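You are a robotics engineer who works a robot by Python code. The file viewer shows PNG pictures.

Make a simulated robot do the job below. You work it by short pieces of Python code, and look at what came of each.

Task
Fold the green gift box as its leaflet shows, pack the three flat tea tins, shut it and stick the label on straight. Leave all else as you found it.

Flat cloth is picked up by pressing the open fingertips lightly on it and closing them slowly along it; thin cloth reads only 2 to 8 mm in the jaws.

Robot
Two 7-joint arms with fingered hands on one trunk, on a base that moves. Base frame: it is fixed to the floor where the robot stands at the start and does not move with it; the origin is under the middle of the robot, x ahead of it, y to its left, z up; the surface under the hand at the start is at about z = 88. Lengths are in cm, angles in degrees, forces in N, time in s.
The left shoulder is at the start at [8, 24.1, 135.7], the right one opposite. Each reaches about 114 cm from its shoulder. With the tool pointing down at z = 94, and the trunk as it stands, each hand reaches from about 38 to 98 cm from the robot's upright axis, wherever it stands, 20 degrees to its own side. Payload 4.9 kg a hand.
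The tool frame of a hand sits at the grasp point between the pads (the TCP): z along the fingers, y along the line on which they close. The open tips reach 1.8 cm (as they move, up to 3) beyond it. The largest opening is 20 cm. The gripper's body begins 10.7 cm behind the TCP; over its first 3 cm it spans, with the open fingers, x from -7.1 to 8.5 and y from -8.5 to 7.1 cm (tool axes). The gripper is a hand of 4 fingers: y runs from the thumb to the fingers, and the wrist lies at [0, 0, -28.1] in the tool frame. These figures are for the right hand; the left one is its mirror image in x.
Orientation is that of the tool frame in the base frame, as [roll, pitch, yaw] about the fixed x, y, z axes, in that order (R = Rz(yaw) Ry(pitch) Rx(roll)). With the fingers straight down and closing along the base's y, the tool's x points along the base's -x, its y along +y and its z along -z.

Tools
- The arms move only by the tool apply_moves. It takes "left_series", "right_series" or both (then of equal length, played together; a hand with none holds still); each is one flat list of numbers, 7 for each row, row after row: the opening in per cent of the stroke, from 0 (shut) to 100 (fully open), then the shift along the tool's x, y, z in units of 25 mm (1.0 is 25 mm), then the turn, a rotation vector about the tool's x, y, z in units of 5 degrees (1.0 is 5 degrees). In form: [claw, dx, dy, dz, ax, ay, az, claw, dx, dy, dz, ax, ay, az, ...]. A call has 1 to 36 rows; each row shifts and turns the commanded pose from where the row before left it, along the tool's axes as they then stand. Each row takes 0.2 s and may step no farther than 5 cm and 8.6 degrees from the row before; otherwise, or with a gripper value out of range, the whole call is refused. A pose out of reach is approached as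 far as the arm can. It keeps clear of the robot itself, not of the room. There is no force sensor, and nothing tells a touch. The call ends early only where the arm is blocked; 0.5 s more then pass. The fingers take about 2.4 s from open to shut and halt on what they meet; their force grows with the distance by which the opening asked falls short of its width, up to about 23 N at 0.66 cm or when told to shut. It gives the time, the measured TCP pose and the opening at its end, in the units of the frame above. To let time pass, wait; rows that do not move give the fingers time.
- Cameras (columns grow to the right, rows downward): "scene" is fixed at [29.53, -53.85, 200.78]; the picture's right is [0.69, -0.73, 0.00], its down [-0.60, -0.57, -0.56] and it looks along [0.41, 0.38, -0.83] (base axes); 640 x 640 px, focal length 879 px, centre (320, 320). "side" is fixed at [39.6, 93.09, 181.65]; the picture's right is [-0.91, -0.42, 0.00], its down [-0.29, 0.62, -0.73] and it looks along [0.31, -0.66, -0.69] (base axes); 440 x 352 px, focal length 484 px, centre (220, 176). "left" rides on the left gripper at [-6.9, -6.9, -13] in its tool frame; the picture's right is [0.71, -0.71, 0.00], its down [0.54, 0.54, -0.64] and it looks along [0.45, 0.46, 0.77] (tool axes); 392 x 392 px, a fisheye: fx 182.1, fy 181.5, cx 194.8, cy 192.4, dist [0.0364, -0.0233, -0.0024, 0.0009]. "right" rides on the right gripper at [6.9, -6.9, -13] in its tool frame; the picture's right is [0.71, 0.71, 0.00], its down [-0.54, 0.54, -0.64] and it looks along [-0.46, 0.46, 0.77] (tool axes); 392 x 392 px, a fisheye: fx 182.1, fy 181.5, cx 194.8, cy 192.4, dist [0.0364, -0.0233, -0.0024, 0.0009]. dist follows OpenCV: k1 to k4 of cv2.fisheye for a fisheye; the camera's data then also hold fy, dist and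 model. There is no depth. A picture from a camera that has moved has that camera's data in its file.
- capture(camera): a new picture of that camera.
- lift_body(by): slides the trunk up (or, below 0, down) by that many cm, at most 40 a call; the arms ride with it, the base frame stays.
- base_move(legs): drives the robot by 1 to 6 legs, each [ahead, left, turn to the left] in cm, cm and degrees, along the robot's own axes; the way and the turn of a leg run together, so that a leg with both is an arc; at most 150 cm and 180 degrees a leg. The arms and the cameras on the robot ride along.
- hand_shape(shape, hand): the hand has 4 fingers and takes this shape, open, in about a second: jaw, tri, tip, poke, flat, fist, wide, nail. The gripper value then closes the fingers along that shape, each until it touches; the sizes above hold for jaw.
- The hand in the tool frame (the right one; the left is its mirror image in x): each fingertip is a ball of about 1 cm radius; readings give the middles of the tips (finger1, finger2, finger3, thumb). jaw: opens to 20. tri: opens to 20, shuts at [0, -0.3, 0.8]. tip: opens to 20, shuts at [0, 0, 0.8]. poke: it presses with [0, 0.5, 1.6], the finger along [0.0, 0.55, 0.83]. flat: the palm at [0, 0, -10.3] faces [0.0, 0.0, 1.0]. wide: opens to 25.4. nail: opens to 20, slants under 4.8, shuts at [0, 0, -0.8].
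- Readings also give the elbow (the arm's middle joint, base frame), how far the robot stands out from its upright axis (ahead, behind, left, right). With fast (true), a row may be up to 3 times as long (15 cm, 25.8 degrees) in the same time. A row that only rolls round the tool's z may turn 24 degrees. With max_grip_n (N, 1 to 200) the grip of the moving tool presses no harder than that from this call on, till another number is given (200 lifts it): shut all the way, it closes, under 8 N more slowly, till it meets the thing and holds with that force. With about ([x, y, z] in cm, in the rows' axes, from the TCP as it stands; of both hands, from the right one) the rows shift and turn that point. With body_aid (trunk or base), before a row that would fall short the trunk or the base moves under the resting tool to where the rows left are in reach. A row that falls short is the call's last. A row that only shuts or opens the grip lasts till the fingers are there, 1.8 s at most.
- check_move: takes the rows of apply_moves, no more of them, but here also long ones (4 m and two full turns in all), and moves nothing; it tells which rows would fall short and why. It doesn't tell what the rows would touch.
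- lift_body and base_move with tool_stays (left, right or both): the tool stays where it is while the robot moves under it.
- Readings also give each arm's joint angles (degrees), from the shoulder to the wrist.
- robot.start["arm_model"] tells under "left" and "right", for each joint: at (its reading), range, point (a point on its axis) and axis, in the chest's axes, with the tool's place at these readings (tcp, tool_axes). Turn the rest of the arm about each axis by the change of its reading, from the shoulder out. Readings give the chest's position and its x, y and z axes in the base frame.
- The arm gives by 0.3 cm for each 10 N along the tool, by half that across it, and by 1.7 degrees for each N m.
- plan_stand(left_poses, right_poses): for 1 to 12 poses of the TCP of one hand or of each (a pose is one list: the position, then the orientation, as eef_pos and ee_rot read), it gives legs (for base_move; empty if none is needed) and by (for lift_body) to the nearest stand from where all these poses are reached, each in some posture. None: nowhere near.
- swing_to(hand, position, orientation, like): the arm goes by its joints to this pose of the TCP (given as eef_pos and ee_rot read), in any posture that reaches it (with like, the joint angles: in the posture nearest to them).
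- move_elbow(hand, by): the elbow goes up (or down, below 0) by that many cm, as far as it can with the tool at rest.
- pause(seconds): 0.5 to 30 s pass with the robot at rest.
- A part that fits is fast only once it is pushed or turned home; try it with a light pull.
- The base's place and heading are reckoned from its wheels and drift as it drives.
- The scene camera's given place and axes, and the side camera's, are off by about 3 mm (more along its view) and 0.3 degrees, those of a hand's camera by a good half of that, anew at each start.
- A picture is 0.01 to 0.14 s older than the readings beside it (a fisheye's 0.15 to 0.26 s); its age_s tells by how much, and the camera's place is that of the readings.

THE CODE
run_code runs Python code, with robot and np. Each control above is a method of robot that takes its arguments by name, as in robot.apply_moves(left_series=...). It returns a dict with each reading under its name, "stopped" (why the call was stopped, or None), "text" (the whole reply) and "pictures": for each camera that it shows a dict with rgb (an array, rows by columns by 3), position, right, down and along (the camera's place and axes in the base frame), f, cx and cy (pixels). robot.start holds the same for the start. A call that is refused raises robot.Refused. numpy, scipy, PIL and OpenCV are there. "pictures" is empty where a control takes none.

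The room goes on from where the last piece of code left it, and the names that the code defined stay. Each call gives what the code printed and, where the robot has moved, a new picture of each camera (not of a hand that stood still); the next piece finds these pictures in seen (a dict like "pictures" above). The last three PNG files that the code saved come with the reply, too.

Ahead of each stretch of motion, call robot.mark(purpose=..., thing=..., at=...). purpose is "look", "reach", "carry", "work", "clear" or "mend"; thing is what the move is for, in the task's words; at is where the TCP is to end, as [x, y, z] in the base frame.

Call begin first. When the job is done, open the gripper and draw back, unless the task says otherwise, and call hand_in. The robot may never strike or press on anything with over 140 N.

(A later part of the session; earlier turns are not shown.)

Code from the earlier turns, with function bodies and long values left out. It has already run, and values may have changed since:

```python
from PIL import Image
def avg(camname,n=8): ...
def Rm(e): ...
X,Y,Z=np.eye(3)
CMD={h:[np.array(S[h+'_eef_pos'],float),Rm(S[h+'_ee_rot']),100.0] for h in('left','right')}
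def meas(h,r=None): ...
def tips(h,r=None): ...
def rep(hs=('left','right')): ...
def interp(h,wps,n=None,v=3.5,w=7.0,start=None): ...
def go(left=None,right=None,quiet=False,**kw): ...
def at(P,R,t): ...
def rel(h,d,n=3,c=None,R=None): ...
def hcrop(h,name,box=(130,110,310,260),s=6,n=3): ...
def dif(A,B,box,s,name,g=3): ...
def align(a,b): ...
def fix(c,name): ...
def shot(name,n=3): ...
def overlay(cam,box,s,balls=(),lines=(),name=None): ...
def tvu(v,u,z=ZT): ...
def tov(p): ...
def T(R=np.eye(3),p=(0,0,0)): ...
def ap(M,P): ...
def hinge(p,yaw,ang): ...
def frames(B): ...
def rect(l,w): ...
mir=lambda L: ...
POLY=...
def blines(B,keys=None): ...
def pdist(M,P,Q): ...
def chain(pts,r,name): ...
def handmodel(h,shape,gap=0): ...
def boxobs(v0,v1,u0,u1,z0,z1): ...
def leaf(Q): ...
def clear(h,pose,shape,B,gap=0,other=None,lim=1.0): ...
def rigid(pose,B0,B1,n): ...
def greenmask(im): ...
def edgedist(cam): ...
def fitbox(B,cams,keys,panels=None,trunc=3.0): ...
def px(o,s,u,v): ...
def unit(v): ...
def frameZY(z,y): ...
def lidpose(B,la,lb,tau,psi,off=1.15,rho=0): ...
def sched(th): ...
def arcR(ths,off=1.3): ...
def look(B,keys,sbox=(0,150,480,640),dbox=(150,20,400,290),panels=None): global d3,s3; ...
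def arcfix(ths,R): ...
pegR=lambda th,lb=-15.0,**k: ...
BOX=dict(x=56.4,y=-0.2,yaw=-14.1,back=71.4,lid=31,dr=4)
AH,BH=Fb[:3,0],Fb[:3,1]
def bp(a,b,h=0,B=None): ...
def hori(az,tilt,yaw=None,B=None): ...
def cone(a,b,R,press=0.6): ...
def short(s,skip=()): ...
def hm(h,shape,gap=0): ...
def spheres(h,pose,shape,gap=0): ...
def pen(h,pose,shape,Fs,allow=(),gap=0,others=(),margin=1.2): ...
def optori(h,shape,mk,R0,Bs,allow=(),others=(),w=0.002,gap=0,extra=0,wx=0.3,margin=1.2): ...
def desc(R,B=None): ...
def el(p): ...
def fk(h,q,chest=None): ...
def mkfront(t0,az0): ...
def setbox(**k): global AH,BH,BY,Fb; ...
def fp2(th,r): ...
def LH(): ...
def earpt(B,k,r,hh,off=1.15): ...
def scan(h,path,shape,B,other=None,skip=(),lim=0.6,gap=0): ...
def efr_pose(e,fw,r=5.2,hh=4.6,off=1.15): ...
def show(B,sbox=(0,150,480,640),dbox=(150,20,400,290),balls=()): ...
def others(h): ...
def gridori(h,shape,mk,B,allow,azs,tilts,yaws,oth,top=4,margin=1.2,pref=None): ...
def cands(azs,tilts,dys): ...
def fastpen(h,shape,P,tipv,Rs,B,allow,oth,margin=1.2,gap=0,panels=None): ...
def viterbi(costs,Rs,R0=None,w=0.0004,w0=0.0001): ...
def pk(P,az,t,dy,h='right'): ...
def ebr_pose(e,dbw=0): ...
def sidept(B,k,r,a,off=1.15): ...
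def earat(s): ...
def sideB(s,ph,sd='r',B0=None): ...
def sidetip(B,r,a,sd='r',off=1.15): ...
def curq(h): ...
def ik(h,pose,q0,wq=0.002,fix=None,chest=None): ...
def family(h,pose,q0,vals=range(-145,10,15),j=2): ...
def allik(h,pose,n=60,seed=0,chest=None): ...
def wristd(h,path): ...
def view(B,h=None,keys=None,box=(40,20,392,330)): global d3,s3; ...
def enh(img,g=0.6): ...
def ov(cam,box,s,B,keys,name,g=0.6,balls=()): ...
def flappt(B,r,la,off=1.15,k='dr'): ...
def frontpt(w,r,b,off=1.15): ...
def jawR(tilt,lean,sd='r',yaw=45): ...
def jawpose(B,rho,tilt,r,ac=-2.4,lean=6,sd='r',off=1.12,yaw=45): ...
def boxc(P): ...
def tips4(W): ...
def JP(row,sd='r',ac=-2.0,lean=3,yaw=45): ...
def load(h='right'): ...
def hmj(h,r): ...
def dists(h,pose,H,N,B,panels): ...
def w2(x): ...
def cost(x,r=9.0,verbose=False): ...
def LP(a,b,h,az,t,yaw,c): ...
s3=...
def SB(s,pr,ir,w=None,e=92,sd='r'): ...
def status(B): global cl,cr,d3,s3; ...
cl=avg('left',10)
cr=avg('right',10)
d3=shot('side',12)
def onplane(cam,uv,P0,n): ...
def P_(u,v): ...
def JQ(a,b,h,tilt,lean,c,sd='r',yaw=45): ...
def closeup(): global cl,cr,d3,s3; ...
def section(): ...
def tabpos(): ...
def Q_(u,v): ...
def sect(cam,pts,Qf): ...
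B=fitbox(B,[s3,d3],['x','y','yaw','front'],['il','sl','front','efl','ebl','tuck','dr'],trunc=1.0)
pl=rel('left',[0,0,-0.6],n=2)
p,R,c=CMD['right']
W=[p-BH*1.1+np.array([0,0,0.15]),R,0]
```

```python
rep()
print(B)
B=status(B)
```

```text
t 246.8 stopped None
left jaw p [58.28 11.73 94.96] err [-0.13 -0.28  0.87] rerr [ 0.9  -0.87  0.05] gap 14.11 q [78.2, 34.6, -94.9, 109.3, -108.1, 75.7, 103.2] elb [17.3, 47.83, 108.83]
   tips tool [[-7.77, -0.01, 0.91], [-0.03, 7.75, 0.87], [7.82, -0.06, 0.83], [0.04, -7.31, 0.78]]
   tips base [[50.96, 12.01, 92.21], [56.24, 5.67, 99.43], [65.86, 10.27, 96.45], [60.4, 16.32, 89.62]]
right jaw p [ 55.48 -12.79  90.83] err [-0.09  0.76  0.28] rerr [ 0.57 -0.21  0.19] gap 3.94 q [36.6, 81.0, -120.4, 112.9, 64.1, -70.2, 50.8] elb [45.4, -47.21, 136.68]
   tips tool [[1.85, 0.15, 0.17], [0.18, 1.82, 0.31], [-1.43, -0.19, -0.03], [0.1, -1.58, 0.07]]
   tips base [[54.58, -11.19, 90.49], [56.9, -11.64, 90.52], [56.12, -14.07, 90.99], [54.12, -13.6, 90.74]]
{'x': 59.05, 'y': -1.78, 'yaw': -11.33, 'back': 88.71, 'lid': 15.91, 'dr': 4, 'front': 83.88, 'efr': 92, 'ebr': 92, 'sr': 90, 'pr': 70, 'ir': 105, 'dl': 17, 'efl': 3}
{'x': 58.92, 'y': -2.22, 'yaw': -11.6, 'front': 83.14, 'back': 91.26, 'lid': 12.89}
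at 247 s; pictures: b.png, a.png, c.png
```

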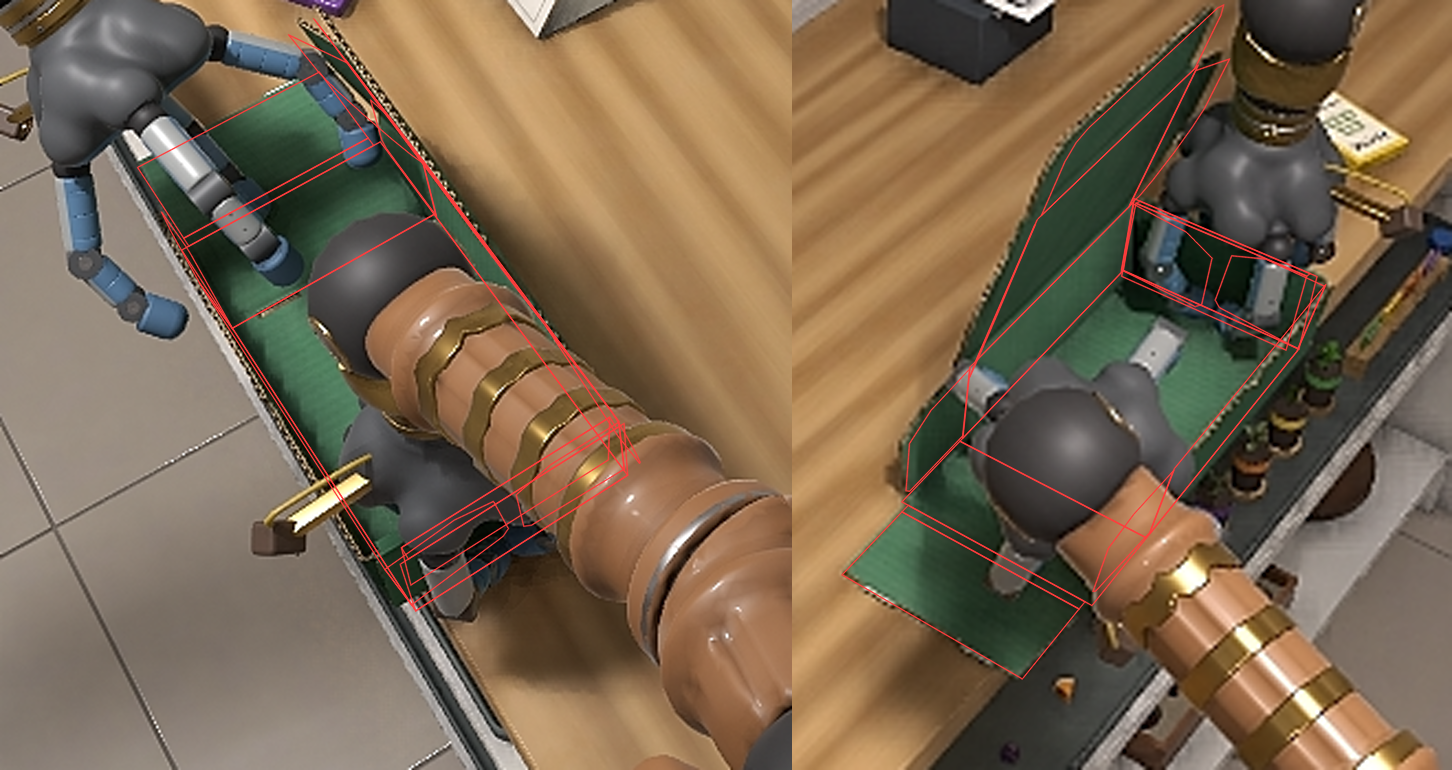

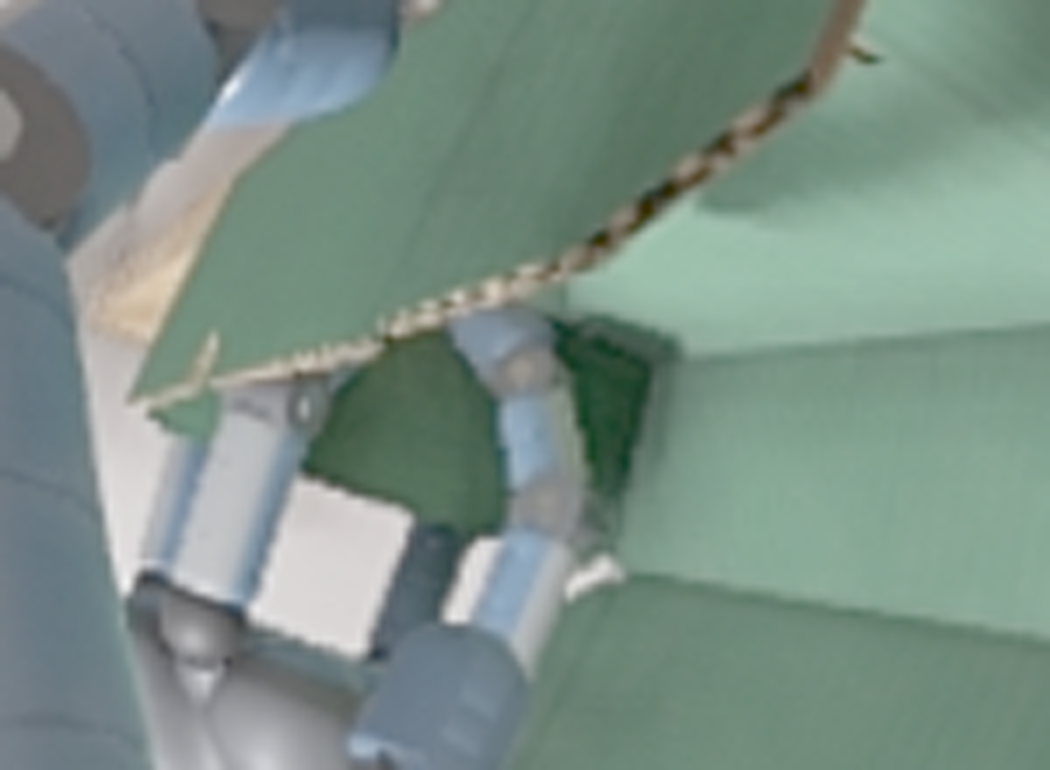

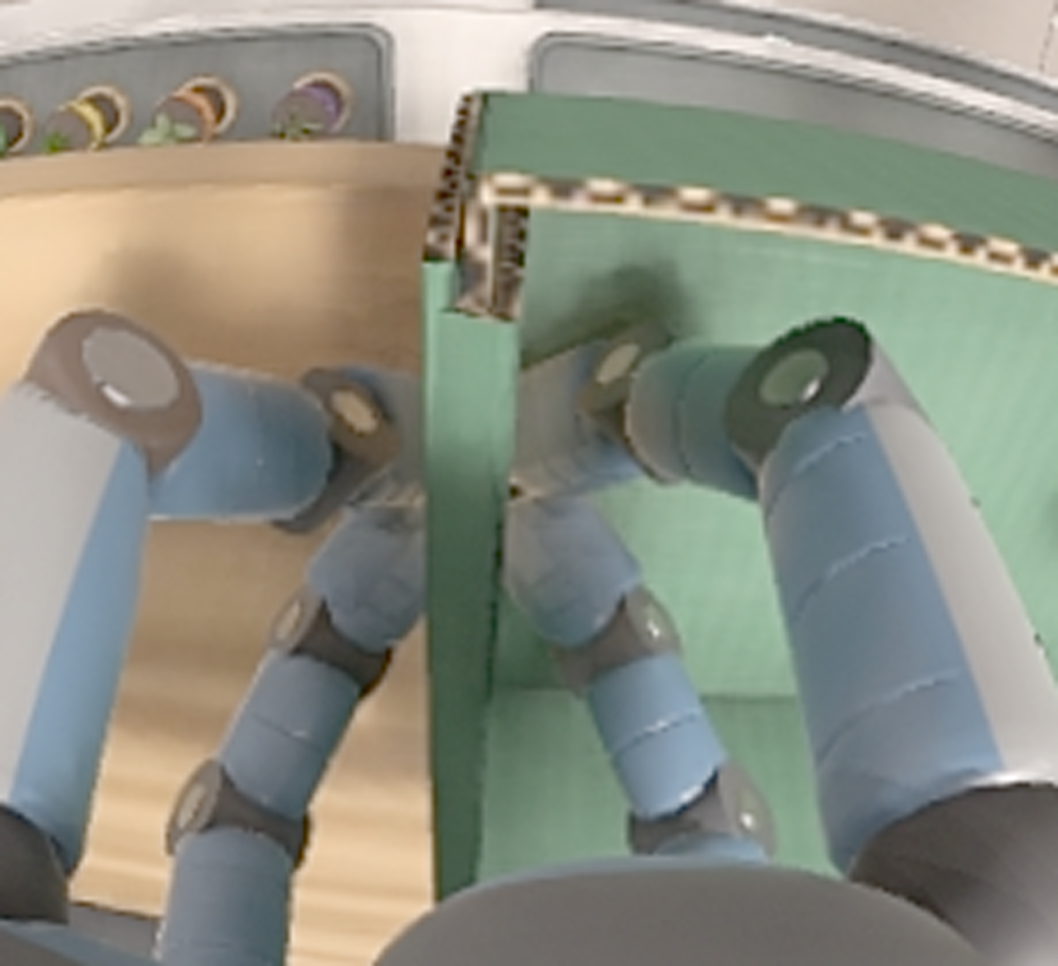

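```python
setbox(x=B['x'],y=B['y'],yaw=B['yaw'])
p,R,c=CMD['right']
robot.mark(purpose='work',thing='right inner side panel, tabs into slots',at=[float(v) for v in p+[0,0,-0.5]])
path=rel('right',[0,0,-0.55],n=3)
path+=[path[-1]]
go(right=path)
print(load('right'))
closeup()
```

```text
t 247.9 stopped None
right jaw p [ 55.47 -12.7   90.11] err [-0.1   0.85  0.11] rerr [ 0.79 -0.18  0.1 ] gap 3.98 q [36.6, 80.4, -120.7, 112.4, 63.7, -69.9, 50.7] elb [45.31, -47.24, 136.23]
   tips tool [[1.85, 0.15, 0.17], [0.21, 1.68, 0.28], [-1.6, -0.09, 0.01], [0.1, -1.58, 0.07]]
   tips base [[54.57, -11.1, 89.78], [56.76, -11.6, 89.83], [56.29, -14.07, 90.24], [54.11, -13.51, 90.01]]
(array([-0.1 ,  0.85,  0.11]), array([ 0.79, -0.18,  0.1 ]))
at 248 s; pictures: scene, right, side, a.png, c.png
```

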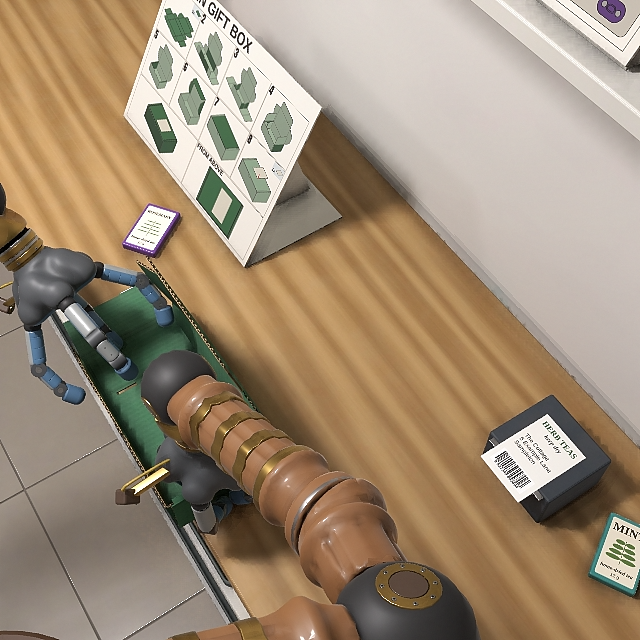

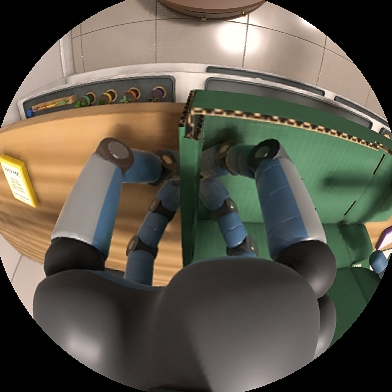

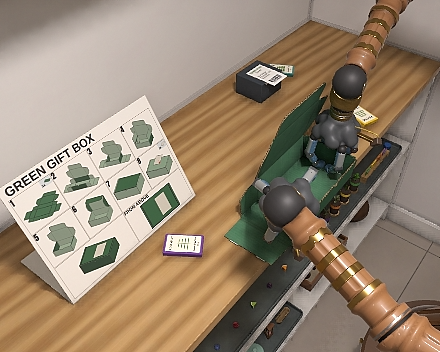

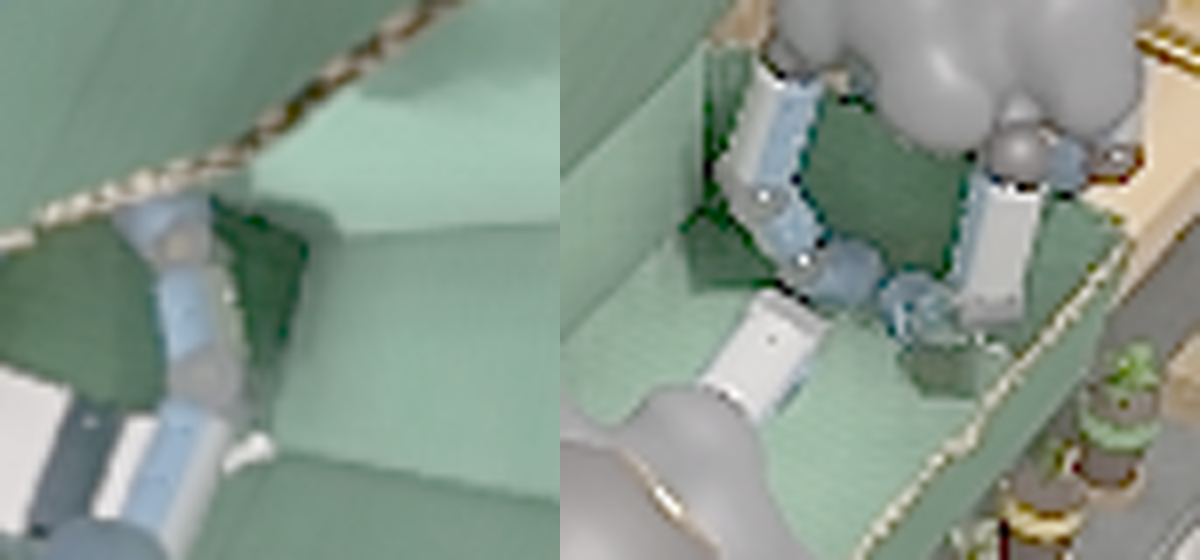

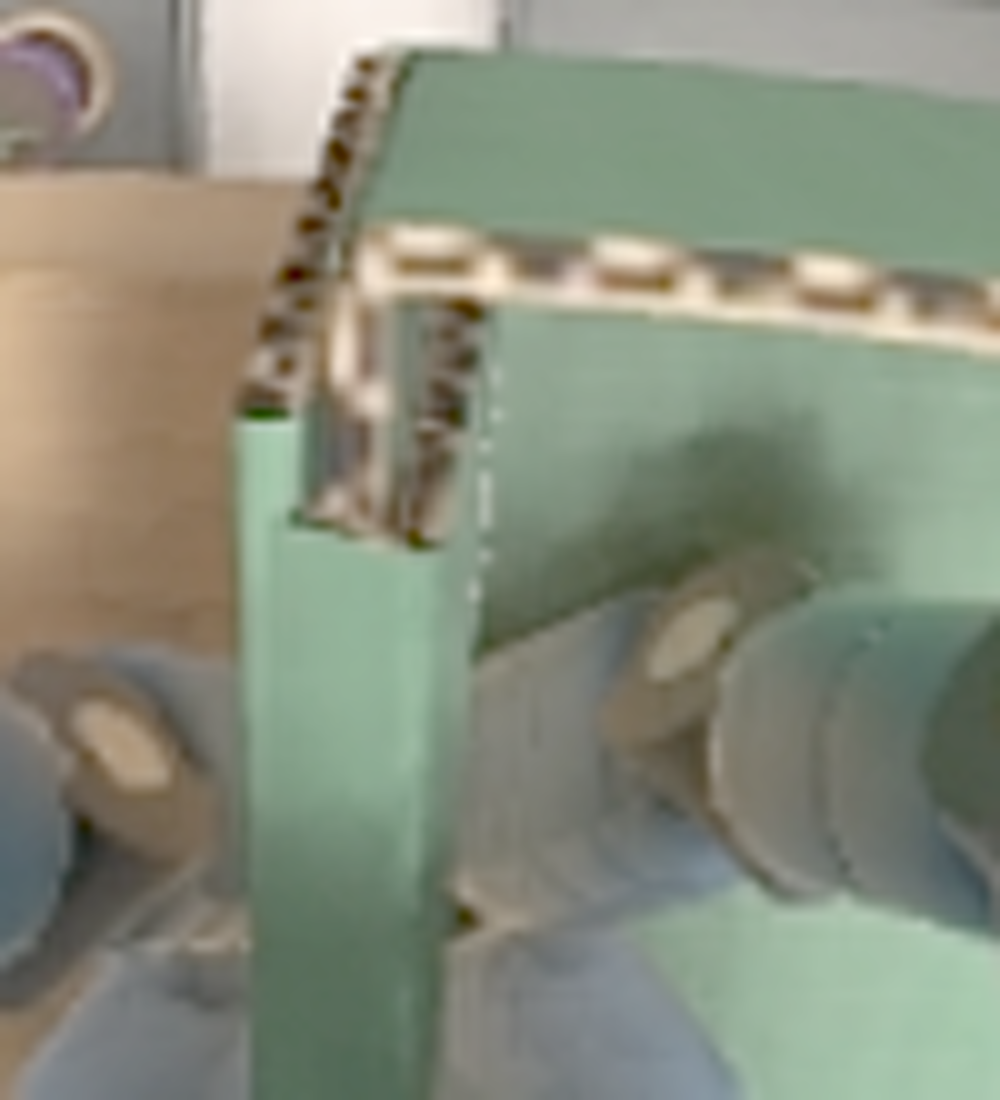

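```python
p,R,c=CMD['right']
robot.mark(purpose='work',thing='right inner side panel, tabs into slots',at=[float(v) for v in p+[0,0.8,-0.35]])
p1=p+[0,0,-0.4]; p2=p1+np.array([-0.05,0.8,0])
path=[[p+[0,0,-0.2],R,0],[p1,R,0],[p1,R,0],[(p1+p2)/2,R,0],[p2,R,0],[p2,R,0]]
go(right=path)
print(load('right'))
closeup()
```

```text
t 249.6 stopped None
right jaw p [ 55.33 -12.87  89.85] err [-0.19 -0.12  0.25] rerr [ 0.29 -0.16  0.07] gap 3.95 q [35.8, 80.3, -121.0, 111.8, 63.7, -69.9, 51.1] elb [45.14, -46.92, 136.07]
   tips tool [[1.73, 0.05, 0.11], [0.12, 1.75, 0.2], [-1.46, -0.23, -0.02], [-0.03, -1.71, 0.12]]
   tips base [[54.41, -11.42, 89.57], [56.73, -11.81, 89.65], [55.95, -14.2, 90.01], [53.94, -13.86, 89.72]]
(array([-0.19, -0.12,  0.25]), array([ 0.29, -0.16,  0.07]))
at 250 s; pictures: scene, side, a.png, c.png
```

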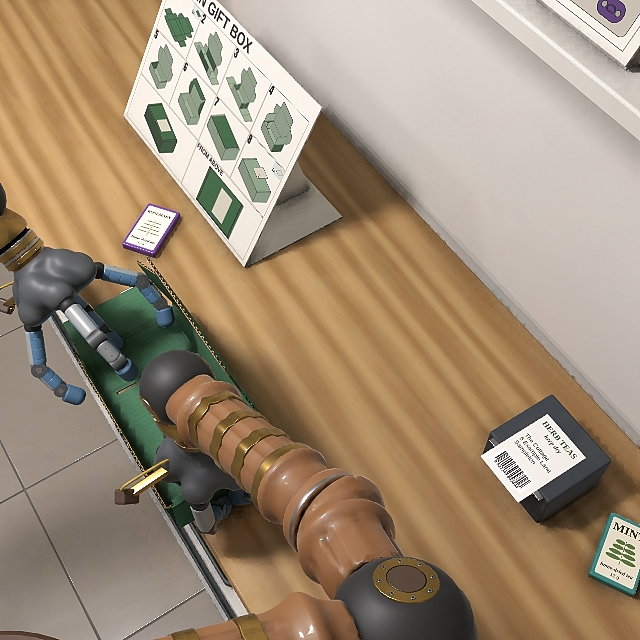

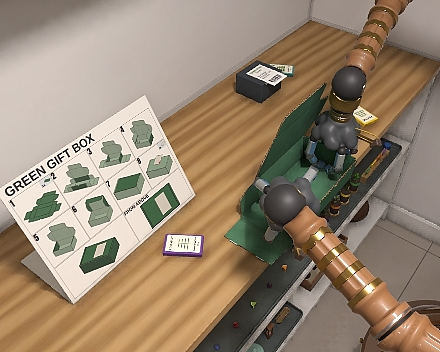

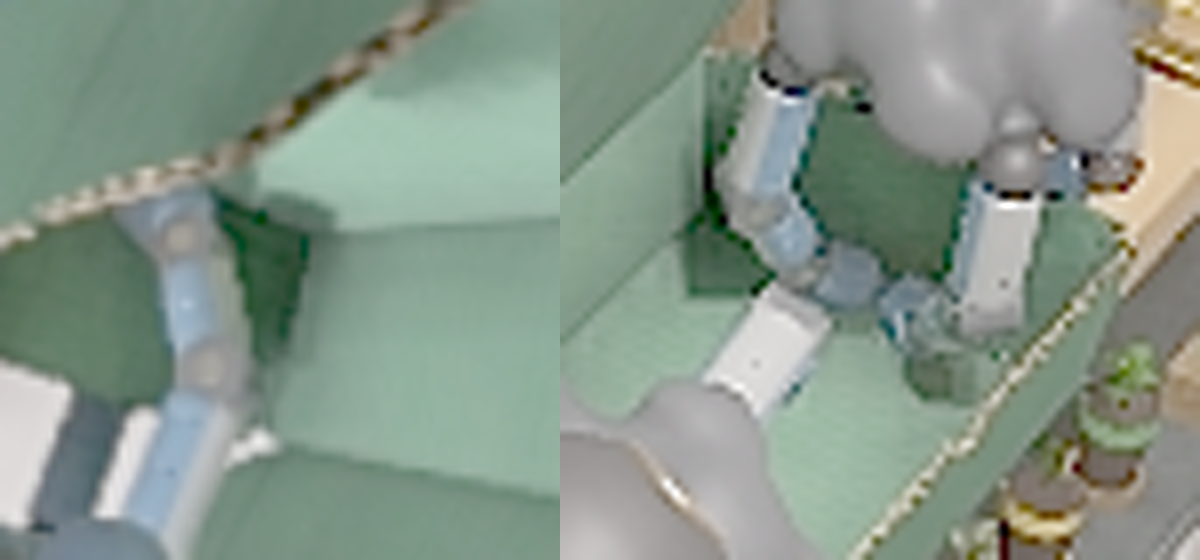

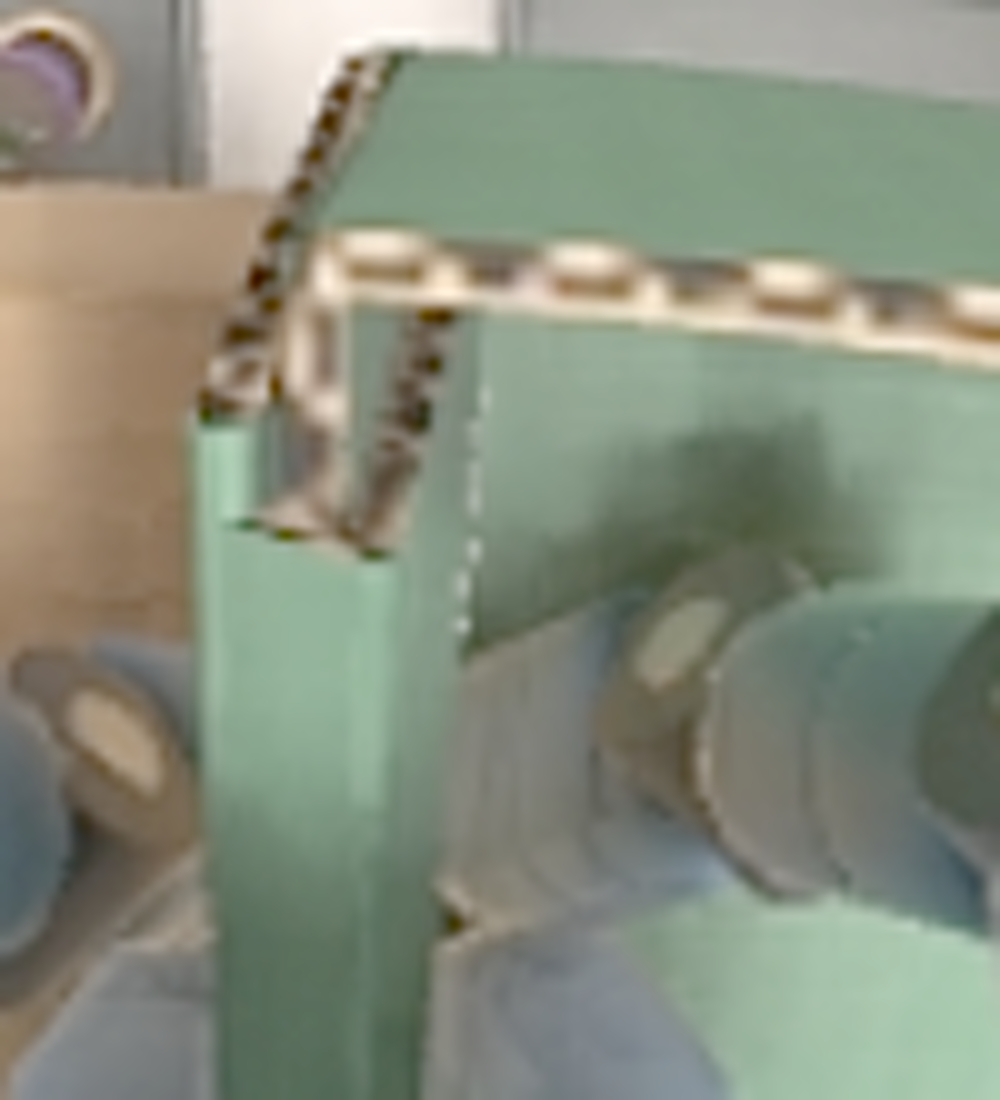

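```python
p,R,c=CMD['right']
robot.mark(purpose='clear',thing='right side wall of the box',at=[float(v) for v in p+[0,0,1.4]])
path=[[p+[0,0,z],R,cc] for z,cc in[(0.1,20),(0.25,30),(0.5,36),(0.8,40),(1.1,42),(1.4,42),(1.4,42)]]
go(right=path)
print(load('right'))
closeup()
```

```text
t 252.0 stopped None
right jaw p [ 55.5  -12.68  91.03] err [-0.02  0.07  0.03] rerr [ 0.29 -0.16  0.07] gap 8.42 q [36.1, 81.1, -120.1, 112.9, 64.4, -70.8, 51.1] elb [45.66, -47.01, 137.14]
   tips tool [[5.11, 0.09, 0.77], [0.05, 5.2, 0.83], [-5.14, -0.02, 0.74], [0.01, -5.11, 0.74]]
   tips base [[52.77, -8.47, 89.77], [59.83, -9.79, 90.23], [58.39, -16.99, 90.79], [51.3, -15.59, 90.27]]
(array([-0.02,  0.07,  0.03]), array([ 0.29, -0.16,  0.07]))
at 252 s; pictures: scene, right, side, a.png, c.png
```

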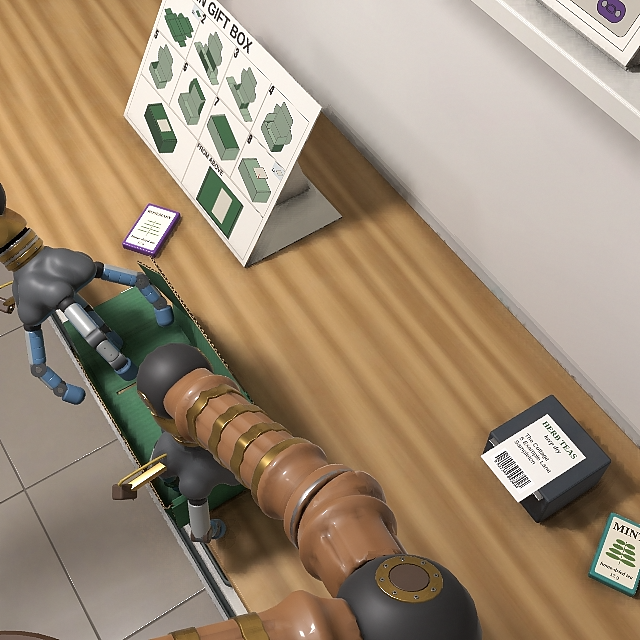

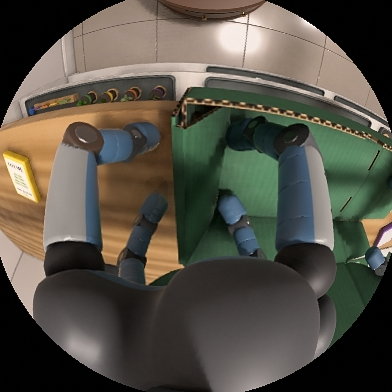

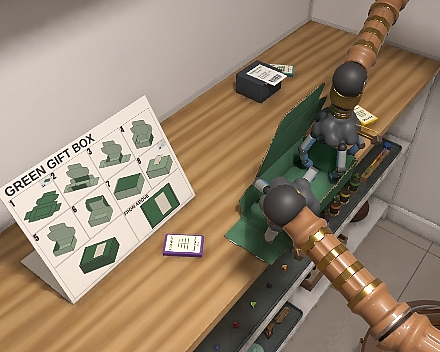

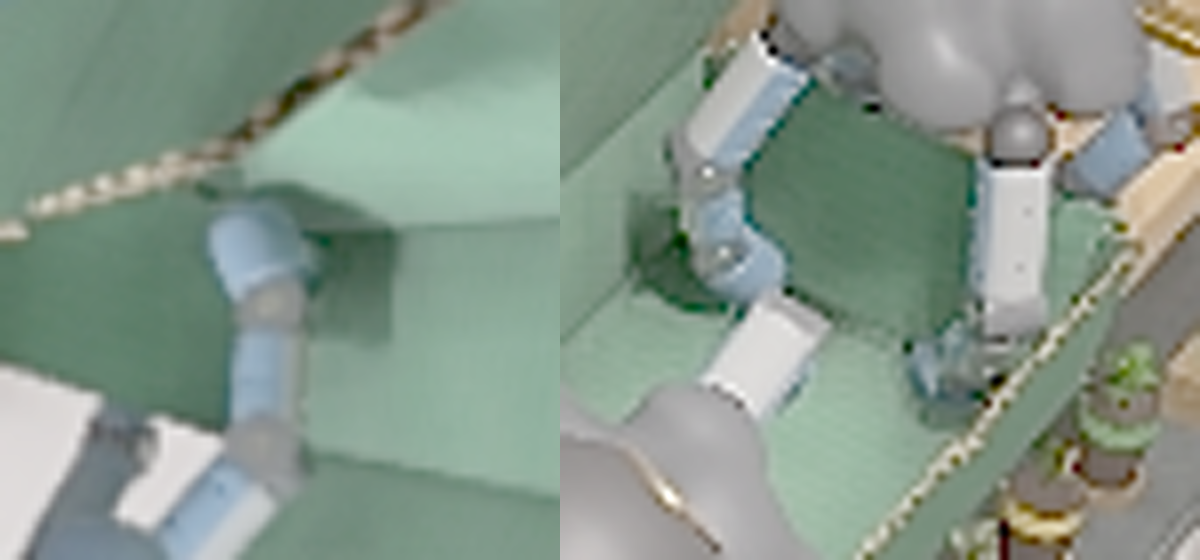

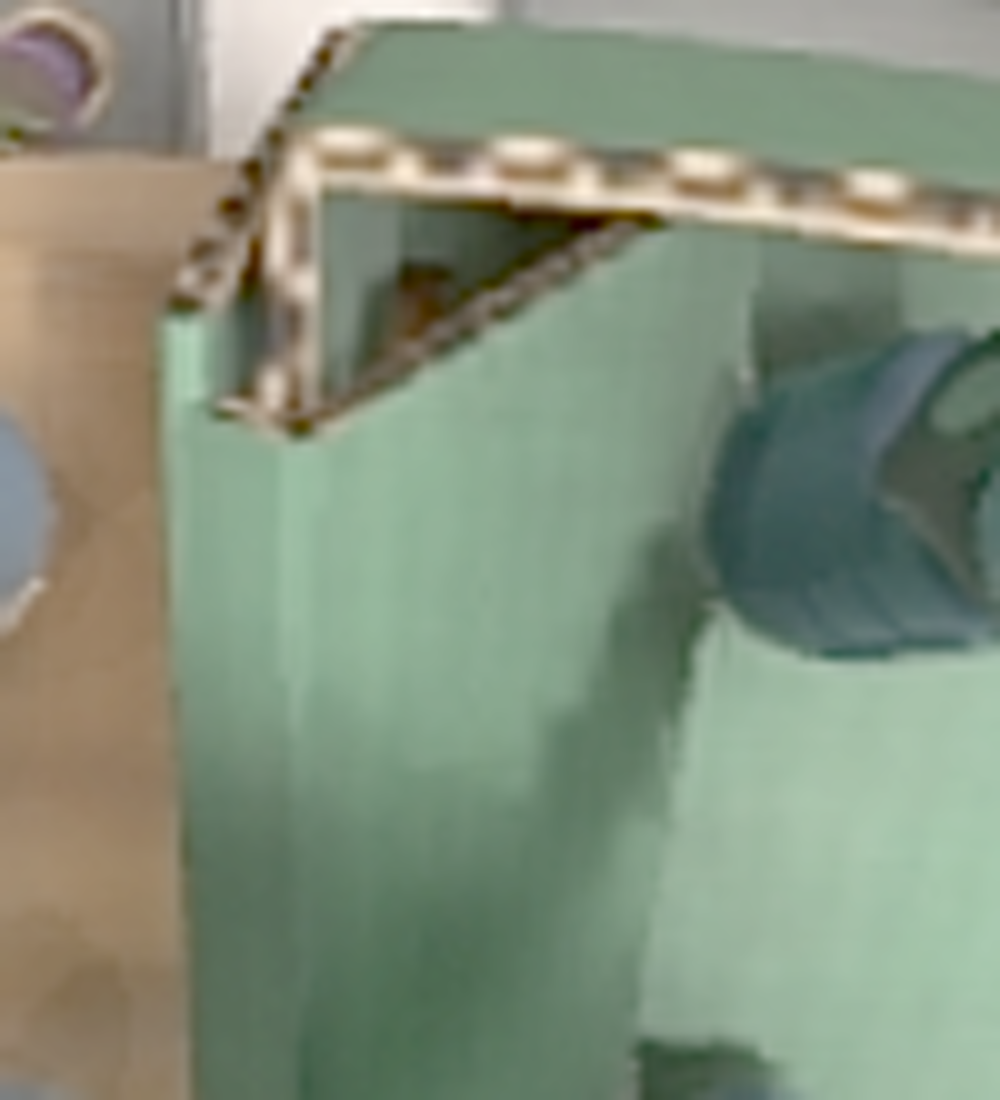

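```python
print({k:np.round(v,2).tolist() for k,v in POLY.items() if k in('efr','ebr','ir','sr','pr','front','il','dl','tuck','lid')})
def c2px(x,y,box=(155,85),s=10): return (box[0]+x/s-.5,box[1]+y/s-.5)
def ona(cam,xy,a): return boxc(onplane(cam,c2px(*xy),bp(a,0,0),AH)).round(2)
def onh(cam,xy,h): return boxc(onplane(cam,c2px(*xy),bp(0,0,h),Z)).round(2)
c250=dict(cr); c250['position']=np.array(cr['position'])+np.array([55.33,-12.87,89.85])-meas('right')[0]
print('cam',boxc(c250['position']).round(2))
for n,xy,h in[('outer top',(222,408),7.45),('outer bot',(385,52),0.1),('inner top',(372,548),7.65),('spine outer',(235,520),7.45),('front top',(325,250),7.4),('ear top',(320,400),7.5)]: print(n,onh(c250,xy,h))
for h in(5,4,3,2,1,0.3): print('inner low',h,onh(c250,(442,312),h), 'face edge',onh(c250,(487,385),h),onh(c250,(465,630),h))
print('now')
for n,xy,h in[('outer top',(185,300),7.45),('outer bot',(350,28),0.1),('inner top',(300,432),8.0),('spine outer',(220,408),7.45),('front top',(300,150),7.4),('slot',(420,300),0.1),('slot l',(395,330),0.1),('slot r',(452,280),0.1),('ear foot',(335,400),0.3),('ear foot2',(400,215),0.3),('panel bottom',(705,700),0.6),('panel bottom',(640,1040),0.6)]: print(n,onh(cr,xy,h))
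print([boxc(t).round(2) for t in tips('right')])
cr=avg('right',8); ov(cr,(160,85,260,260),7,B,None,'c.png',0.4)
```

```text
{'front': [[0.0, -11.55], [7.35, -11.55], [7.35, 11.55], [0.0, 11.55]], 'lid': [[0.0, -10.8], [15.07, -10.8], [15.07, 10.8], [0.0, 10.8]], 'tuck': [[0.0, -10.3], [5.0, -10.3], [6.3, -9.7], [6.73, -8.5], [6.73, 8.5], [6.3, 9.7], [5.0, 10.3], [0.0, 10.3]], 'efr': [[0.0, -7.15], [4.8, -6.9], [7.3, -5.65], [7.3, -0.8], [6.8, -0.3], [0.0, -0.3]], 'ebr': [[0.0, 0.3], [6.8, 0.3], [7.3, 0.8], [7.3, 5.65], [4.8, 6.9], [0.0, 7.15]], 'dl': [[0.0, -14.55], [6.4, -12.05], [6.4, -6.9], [5.7, -5.2], [4.4, -3.3], [2.6, -1.4], [1.3, -0.45], [0.0, -0.25]], 'il': [[0.0, -7.2], [7.08, -7.2], [7.08, 7.2], [0.0, 7.2]], 'sr': [[0.0, -7.74], [7.38, -7.74], [7.38, 7.74], [0.0, 7.74]], 'pr': [[0.0, -7.2], [0.77, -7.2], [0.77, 7.2], [0.0, 7.2]], 'ir': [[0.0, -7.2], [7.08, -7.2], [7.08, 7.2], [0.0, 7.2]]}
cam [-12.12 -10.43  13.88]
outer top [ -9.33 -11.54   7.35]
outer bot [ -9.17 -11.46   0.  ]
inner top [ -8.83 -10.94   7.55]
spine outer [ -8.84 -11.5    7.35]
front top [ -9.96 -11.14   7.3 ]
ear top [ -9.39 -11.15   7.4 ]
inner low 5 [ -8.85 -10.8    4.9 ] face edge [ -8.45 -10.56   4.9 ] [ -6.96 -10.63   4.9 ]
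inner low 4 [ -8.49 -10.84   3.9 ] face edge [ -8.04 -10.57   3.9 ] [ -6.38 -10.66   3.9 ]
inner low 3 [ -8.12 -10.88   2.9 ] face edge [ -7.64 -10.59   2.9 ] [ -5.81 -10.68   2.9 ]
inner low 2 [ -7.76 -10.92   1.9 ] face edge [ -7.23 -10.6    1.9 ] [ -5.23 -10.7    1.9 ]
inner low 1 [ -7.4  -10.96   0.9 ] face edge [ -6.82 -10.62   0.9 ] [ -4.66 -10.72   0.9 ]
inner low 0.3 [ -7.14 -10.99   0.2 ] face edge [ -6.53 -10.63   0.2 ] [ -4.25 -10.74   0.2 ]
now
outer top [ -9.22 -11.66   7.35]
outer bot [ -8.99 -11.61   0.  ]
inner top [ -8.82 -11.09   7.9 ]
spine outer [ -8.69 -11.52   7.35]
front top [ -9.9  -11.14   7.3 ]
slot [ -6.61 -11.02   0.  ]
slot l [ -6.33 -11.23   0.  ]
slot r [ -6.81 -10.75   0.  ]
ear foot [ -5.73 -11.73   0.2 ]
ear foot2 [ -7.44 -11.18   0.2 ]
panel bottom [-3.01 -8.28  0.5 ]
panel bottom [ 1.35 -8.49  0.5 ]
[array([-4.76, -7.36,  1.67]), array([ 2.41, -7.23,  2.13]), array([  2.45, -14.57,   2.69]), array([ -4.77, -14.63,   2.17])]
at 252 s; pictures: c.png
```

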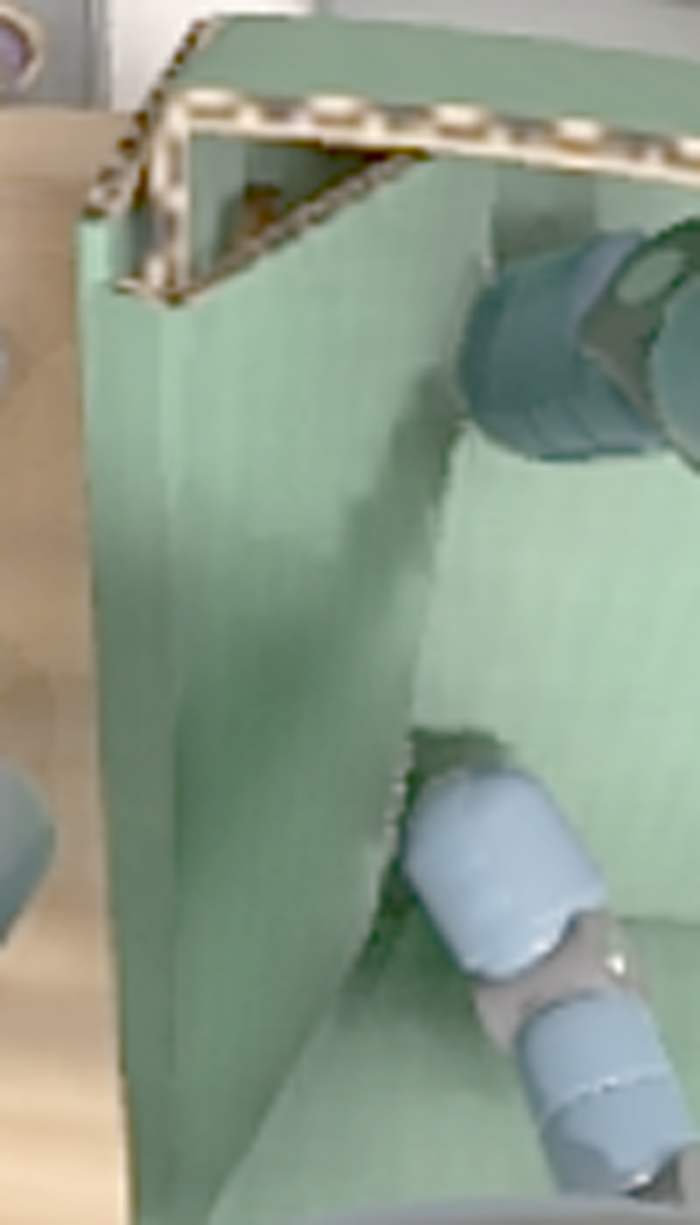

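```python
s3=shot('scene',5); d3=shot('side',8)
B=dict(BOX,front=84,back=86,lid=18,sr=90,pr=35,ir=125,efr=92,ebr=92)
B=fitbox(B,[s3,d3],['x','y','yaw'],['il','sl','base'] if 'base' in POLY else ['il','sl'],trunc=1.0); print(B)
B=fitbox(B,[s3,d3],['back'],['ebl'],trunc=1.0)
B=fitbox(B,[s3,d3],['lid'],['tuck','dr'],trunc=1.5)
B=fitbox(B,[s3,d3],['front'],['front','efl'],trunc=1.0); print(B)
ov(s3,(120,420,280,560),7,B,None,'a.png',0.6); ov(d3,(215,75,385,285),5.5,B,None,'b.png',0.6)
ov(s3,(40,245,240,440),5.5,B,None,'c.png',0.6)
```

```text
{'x': 58.29, 'y': -1.84, 'yaw': -13.25, 'back': 86, 'lid': 18, 'dr': 4, 'front': 84, 'efr': 92, 'ebr': 92, 'sr': 90, 'pr': 35, 'ir': 125, 'dl': 17, 'efl': 3}
{'x': 58.29, 'y': -1.84, 'yaw': -13.25, 'back': 86.05, 'lid': 17.14, 'dr': 4, 'front': 85.85, 'efr': 92, 'ebr': 92, 'sr': 90, 'pr': 35, 'ir': 125, 'dl': 17, 'efl': 3}
at 252 s; pictures: a.png, b.png, c.png
```

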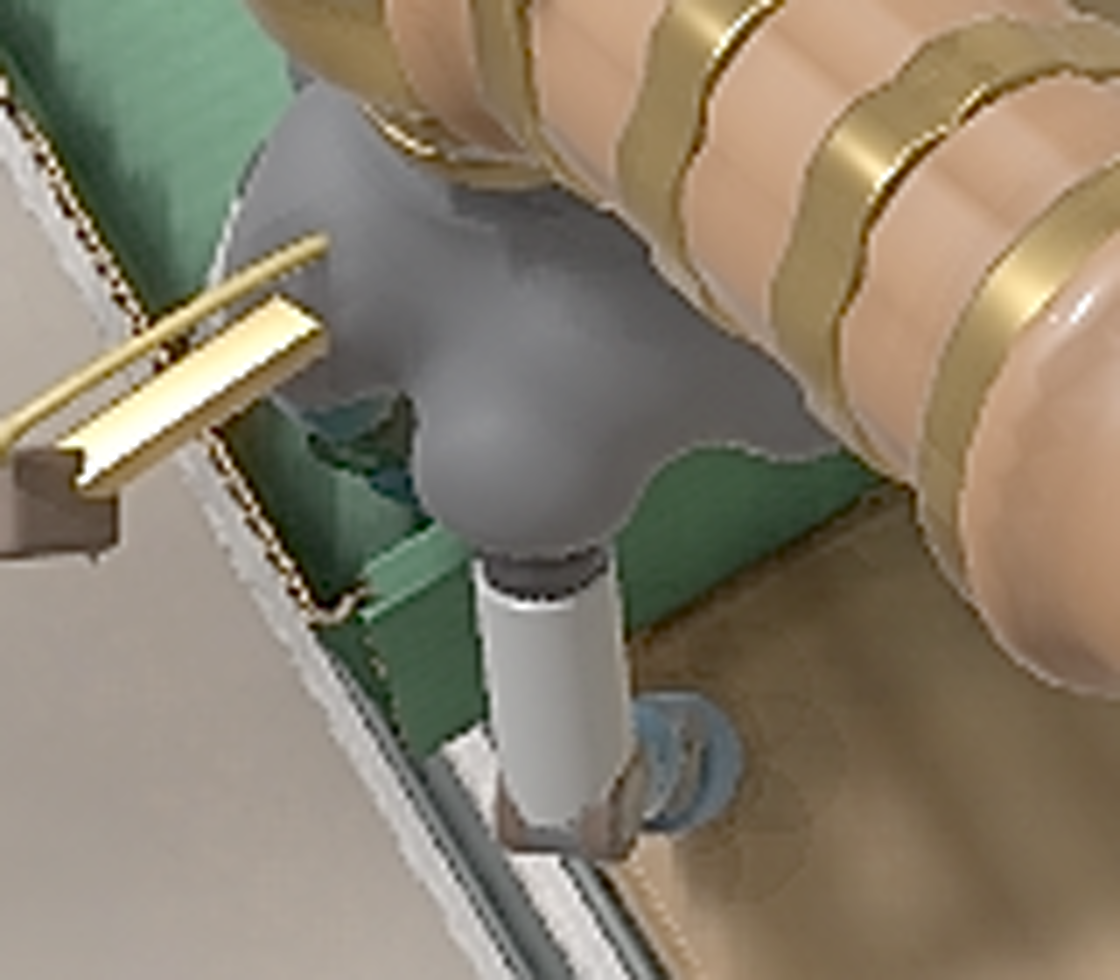

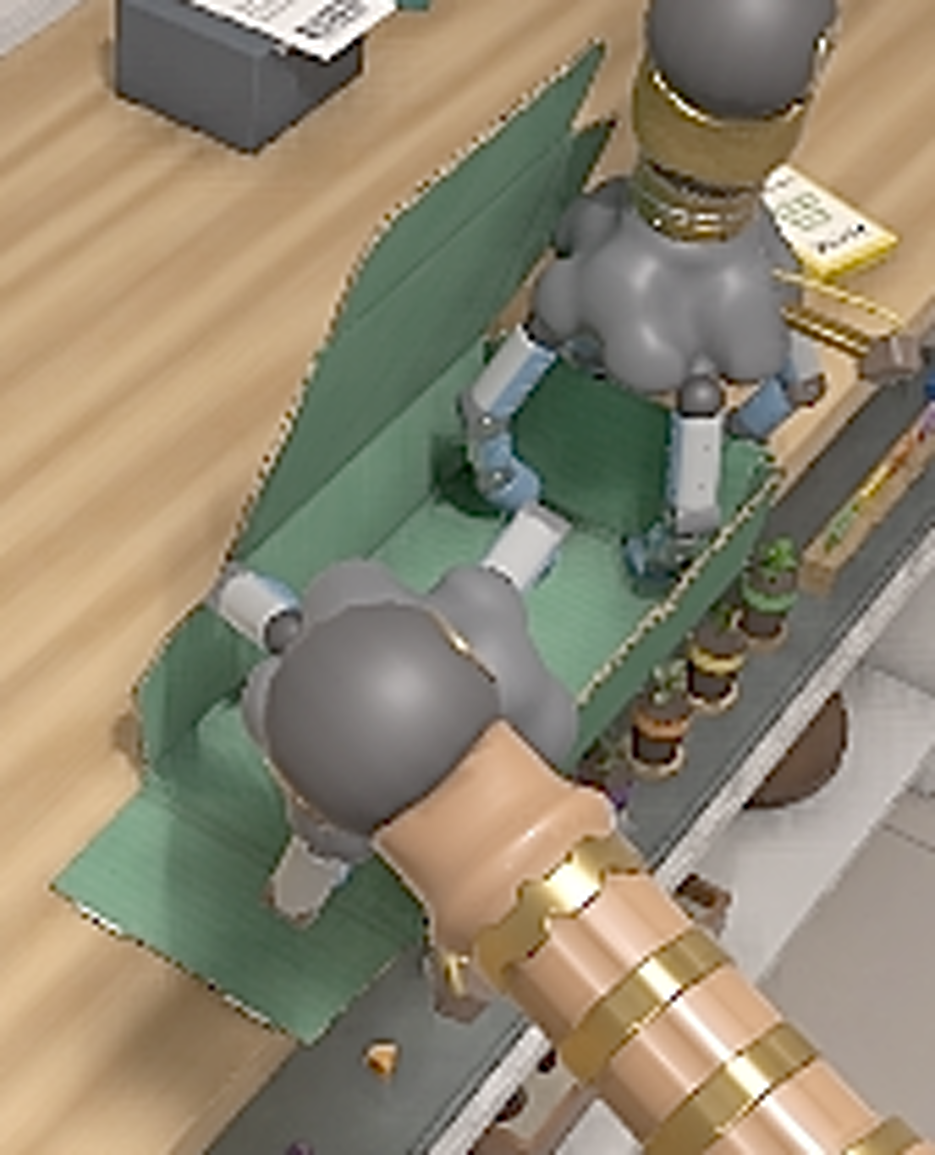

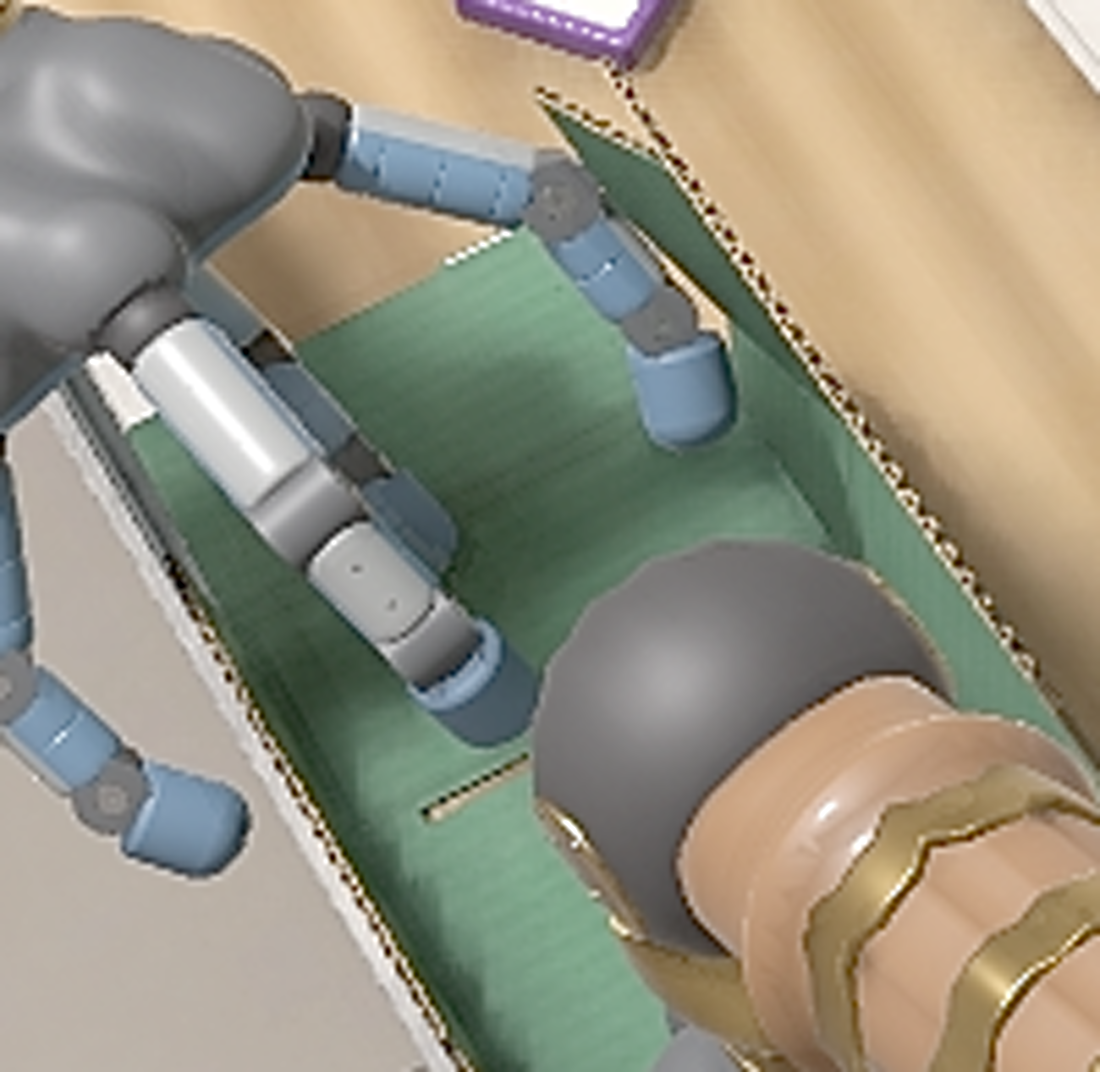

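```python
setbox(x=B['x'],y=B['y'],yaw=B['yaw'],front=85,back=86,lid=17)
cr=avg('right',16)
print('cam',boxc(cr['position']).round(2),[boxc(t).round(2) for t in tips('right')])
for n,xy,h in[('outer top',(185,300),7.45),('outer bot',(350,28),0.1),('inner top',(300,432),8.0),('spine outer',(220,408),7.45),('front top',(300,150),7.4),('slot',(420,300),0.1)]: print(n,onh(cr,xy,h))
box=(165,84,235,140)
a=ov(cr,box,12,B,None,None,0.5)
Image.fromarray(a).save('a.png')
cl=avg('left',12)
ov(cl,(90,120,230,220),8,B,None,'b.png',0.4)
print(clear('right',[*meas('right'),42],'jaw',B,gap=8.4,lim=1.5)); print(clear('left',[*meas('left'),69],'jaw',B,gap=13.8,lim=2))
print([boxc(t).round(2) for t in tips('left')])
```

```text
cam [-10.99 -10.78  15.06] [array([-3.85, -7.72,  1.67]), array([ 3.32, -7.39,  2.13]), array([  3.57, -14.72,   2.69]), array([ -3.65, -14.98,   2.17])]
outer top [ -8.18 -12.14   7.35]
outer bot [ -7.96 -12.08   0.  ]
inner top [ -7.8  -11.57   7.9 ]
spine outer [ -7.66 -11.99   7.35]
front top [ -8.88 -11.65   7.3 ]
slot [ -5.59 -11.43   0.  ]
f1_tip/base:0.5 f2_tip/base:1.0 f1/front:0.9 body/lid:-0.4 wrist/tuck:0.7 f3/dr:1.5 body/dr:-0.6 f3/sr:1.4 f1/ir:1.0 f1_tip/ir:0.2 f2/ir:1.5 f2_tip/ir:0.6 f1_tip/table:0.7 f2_tip/table:1.2 th_tip/table:1.2
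f1_tip/front:1.4 f1/efl:1.9 f1_tip/efl:1.4 f3/dl:0.2 f3_tip/dl:1.2 th/sl:1.7 th_tip/sl:-0.0 th/pl:1.6 th_tip/pl:0.2 th/il:1.6 th_tip/il:0.8 th/table:1.8 th_tip/table:0.2
[array([-10.43,  11.69,   4.1 ]), array([-3.84,  6.69, 11.29]), array([ 4.57, 13.35,  8.48]), array([-2.18, 18.26,  1.31])]
at 252 s; pictures: a.png, b.png
```

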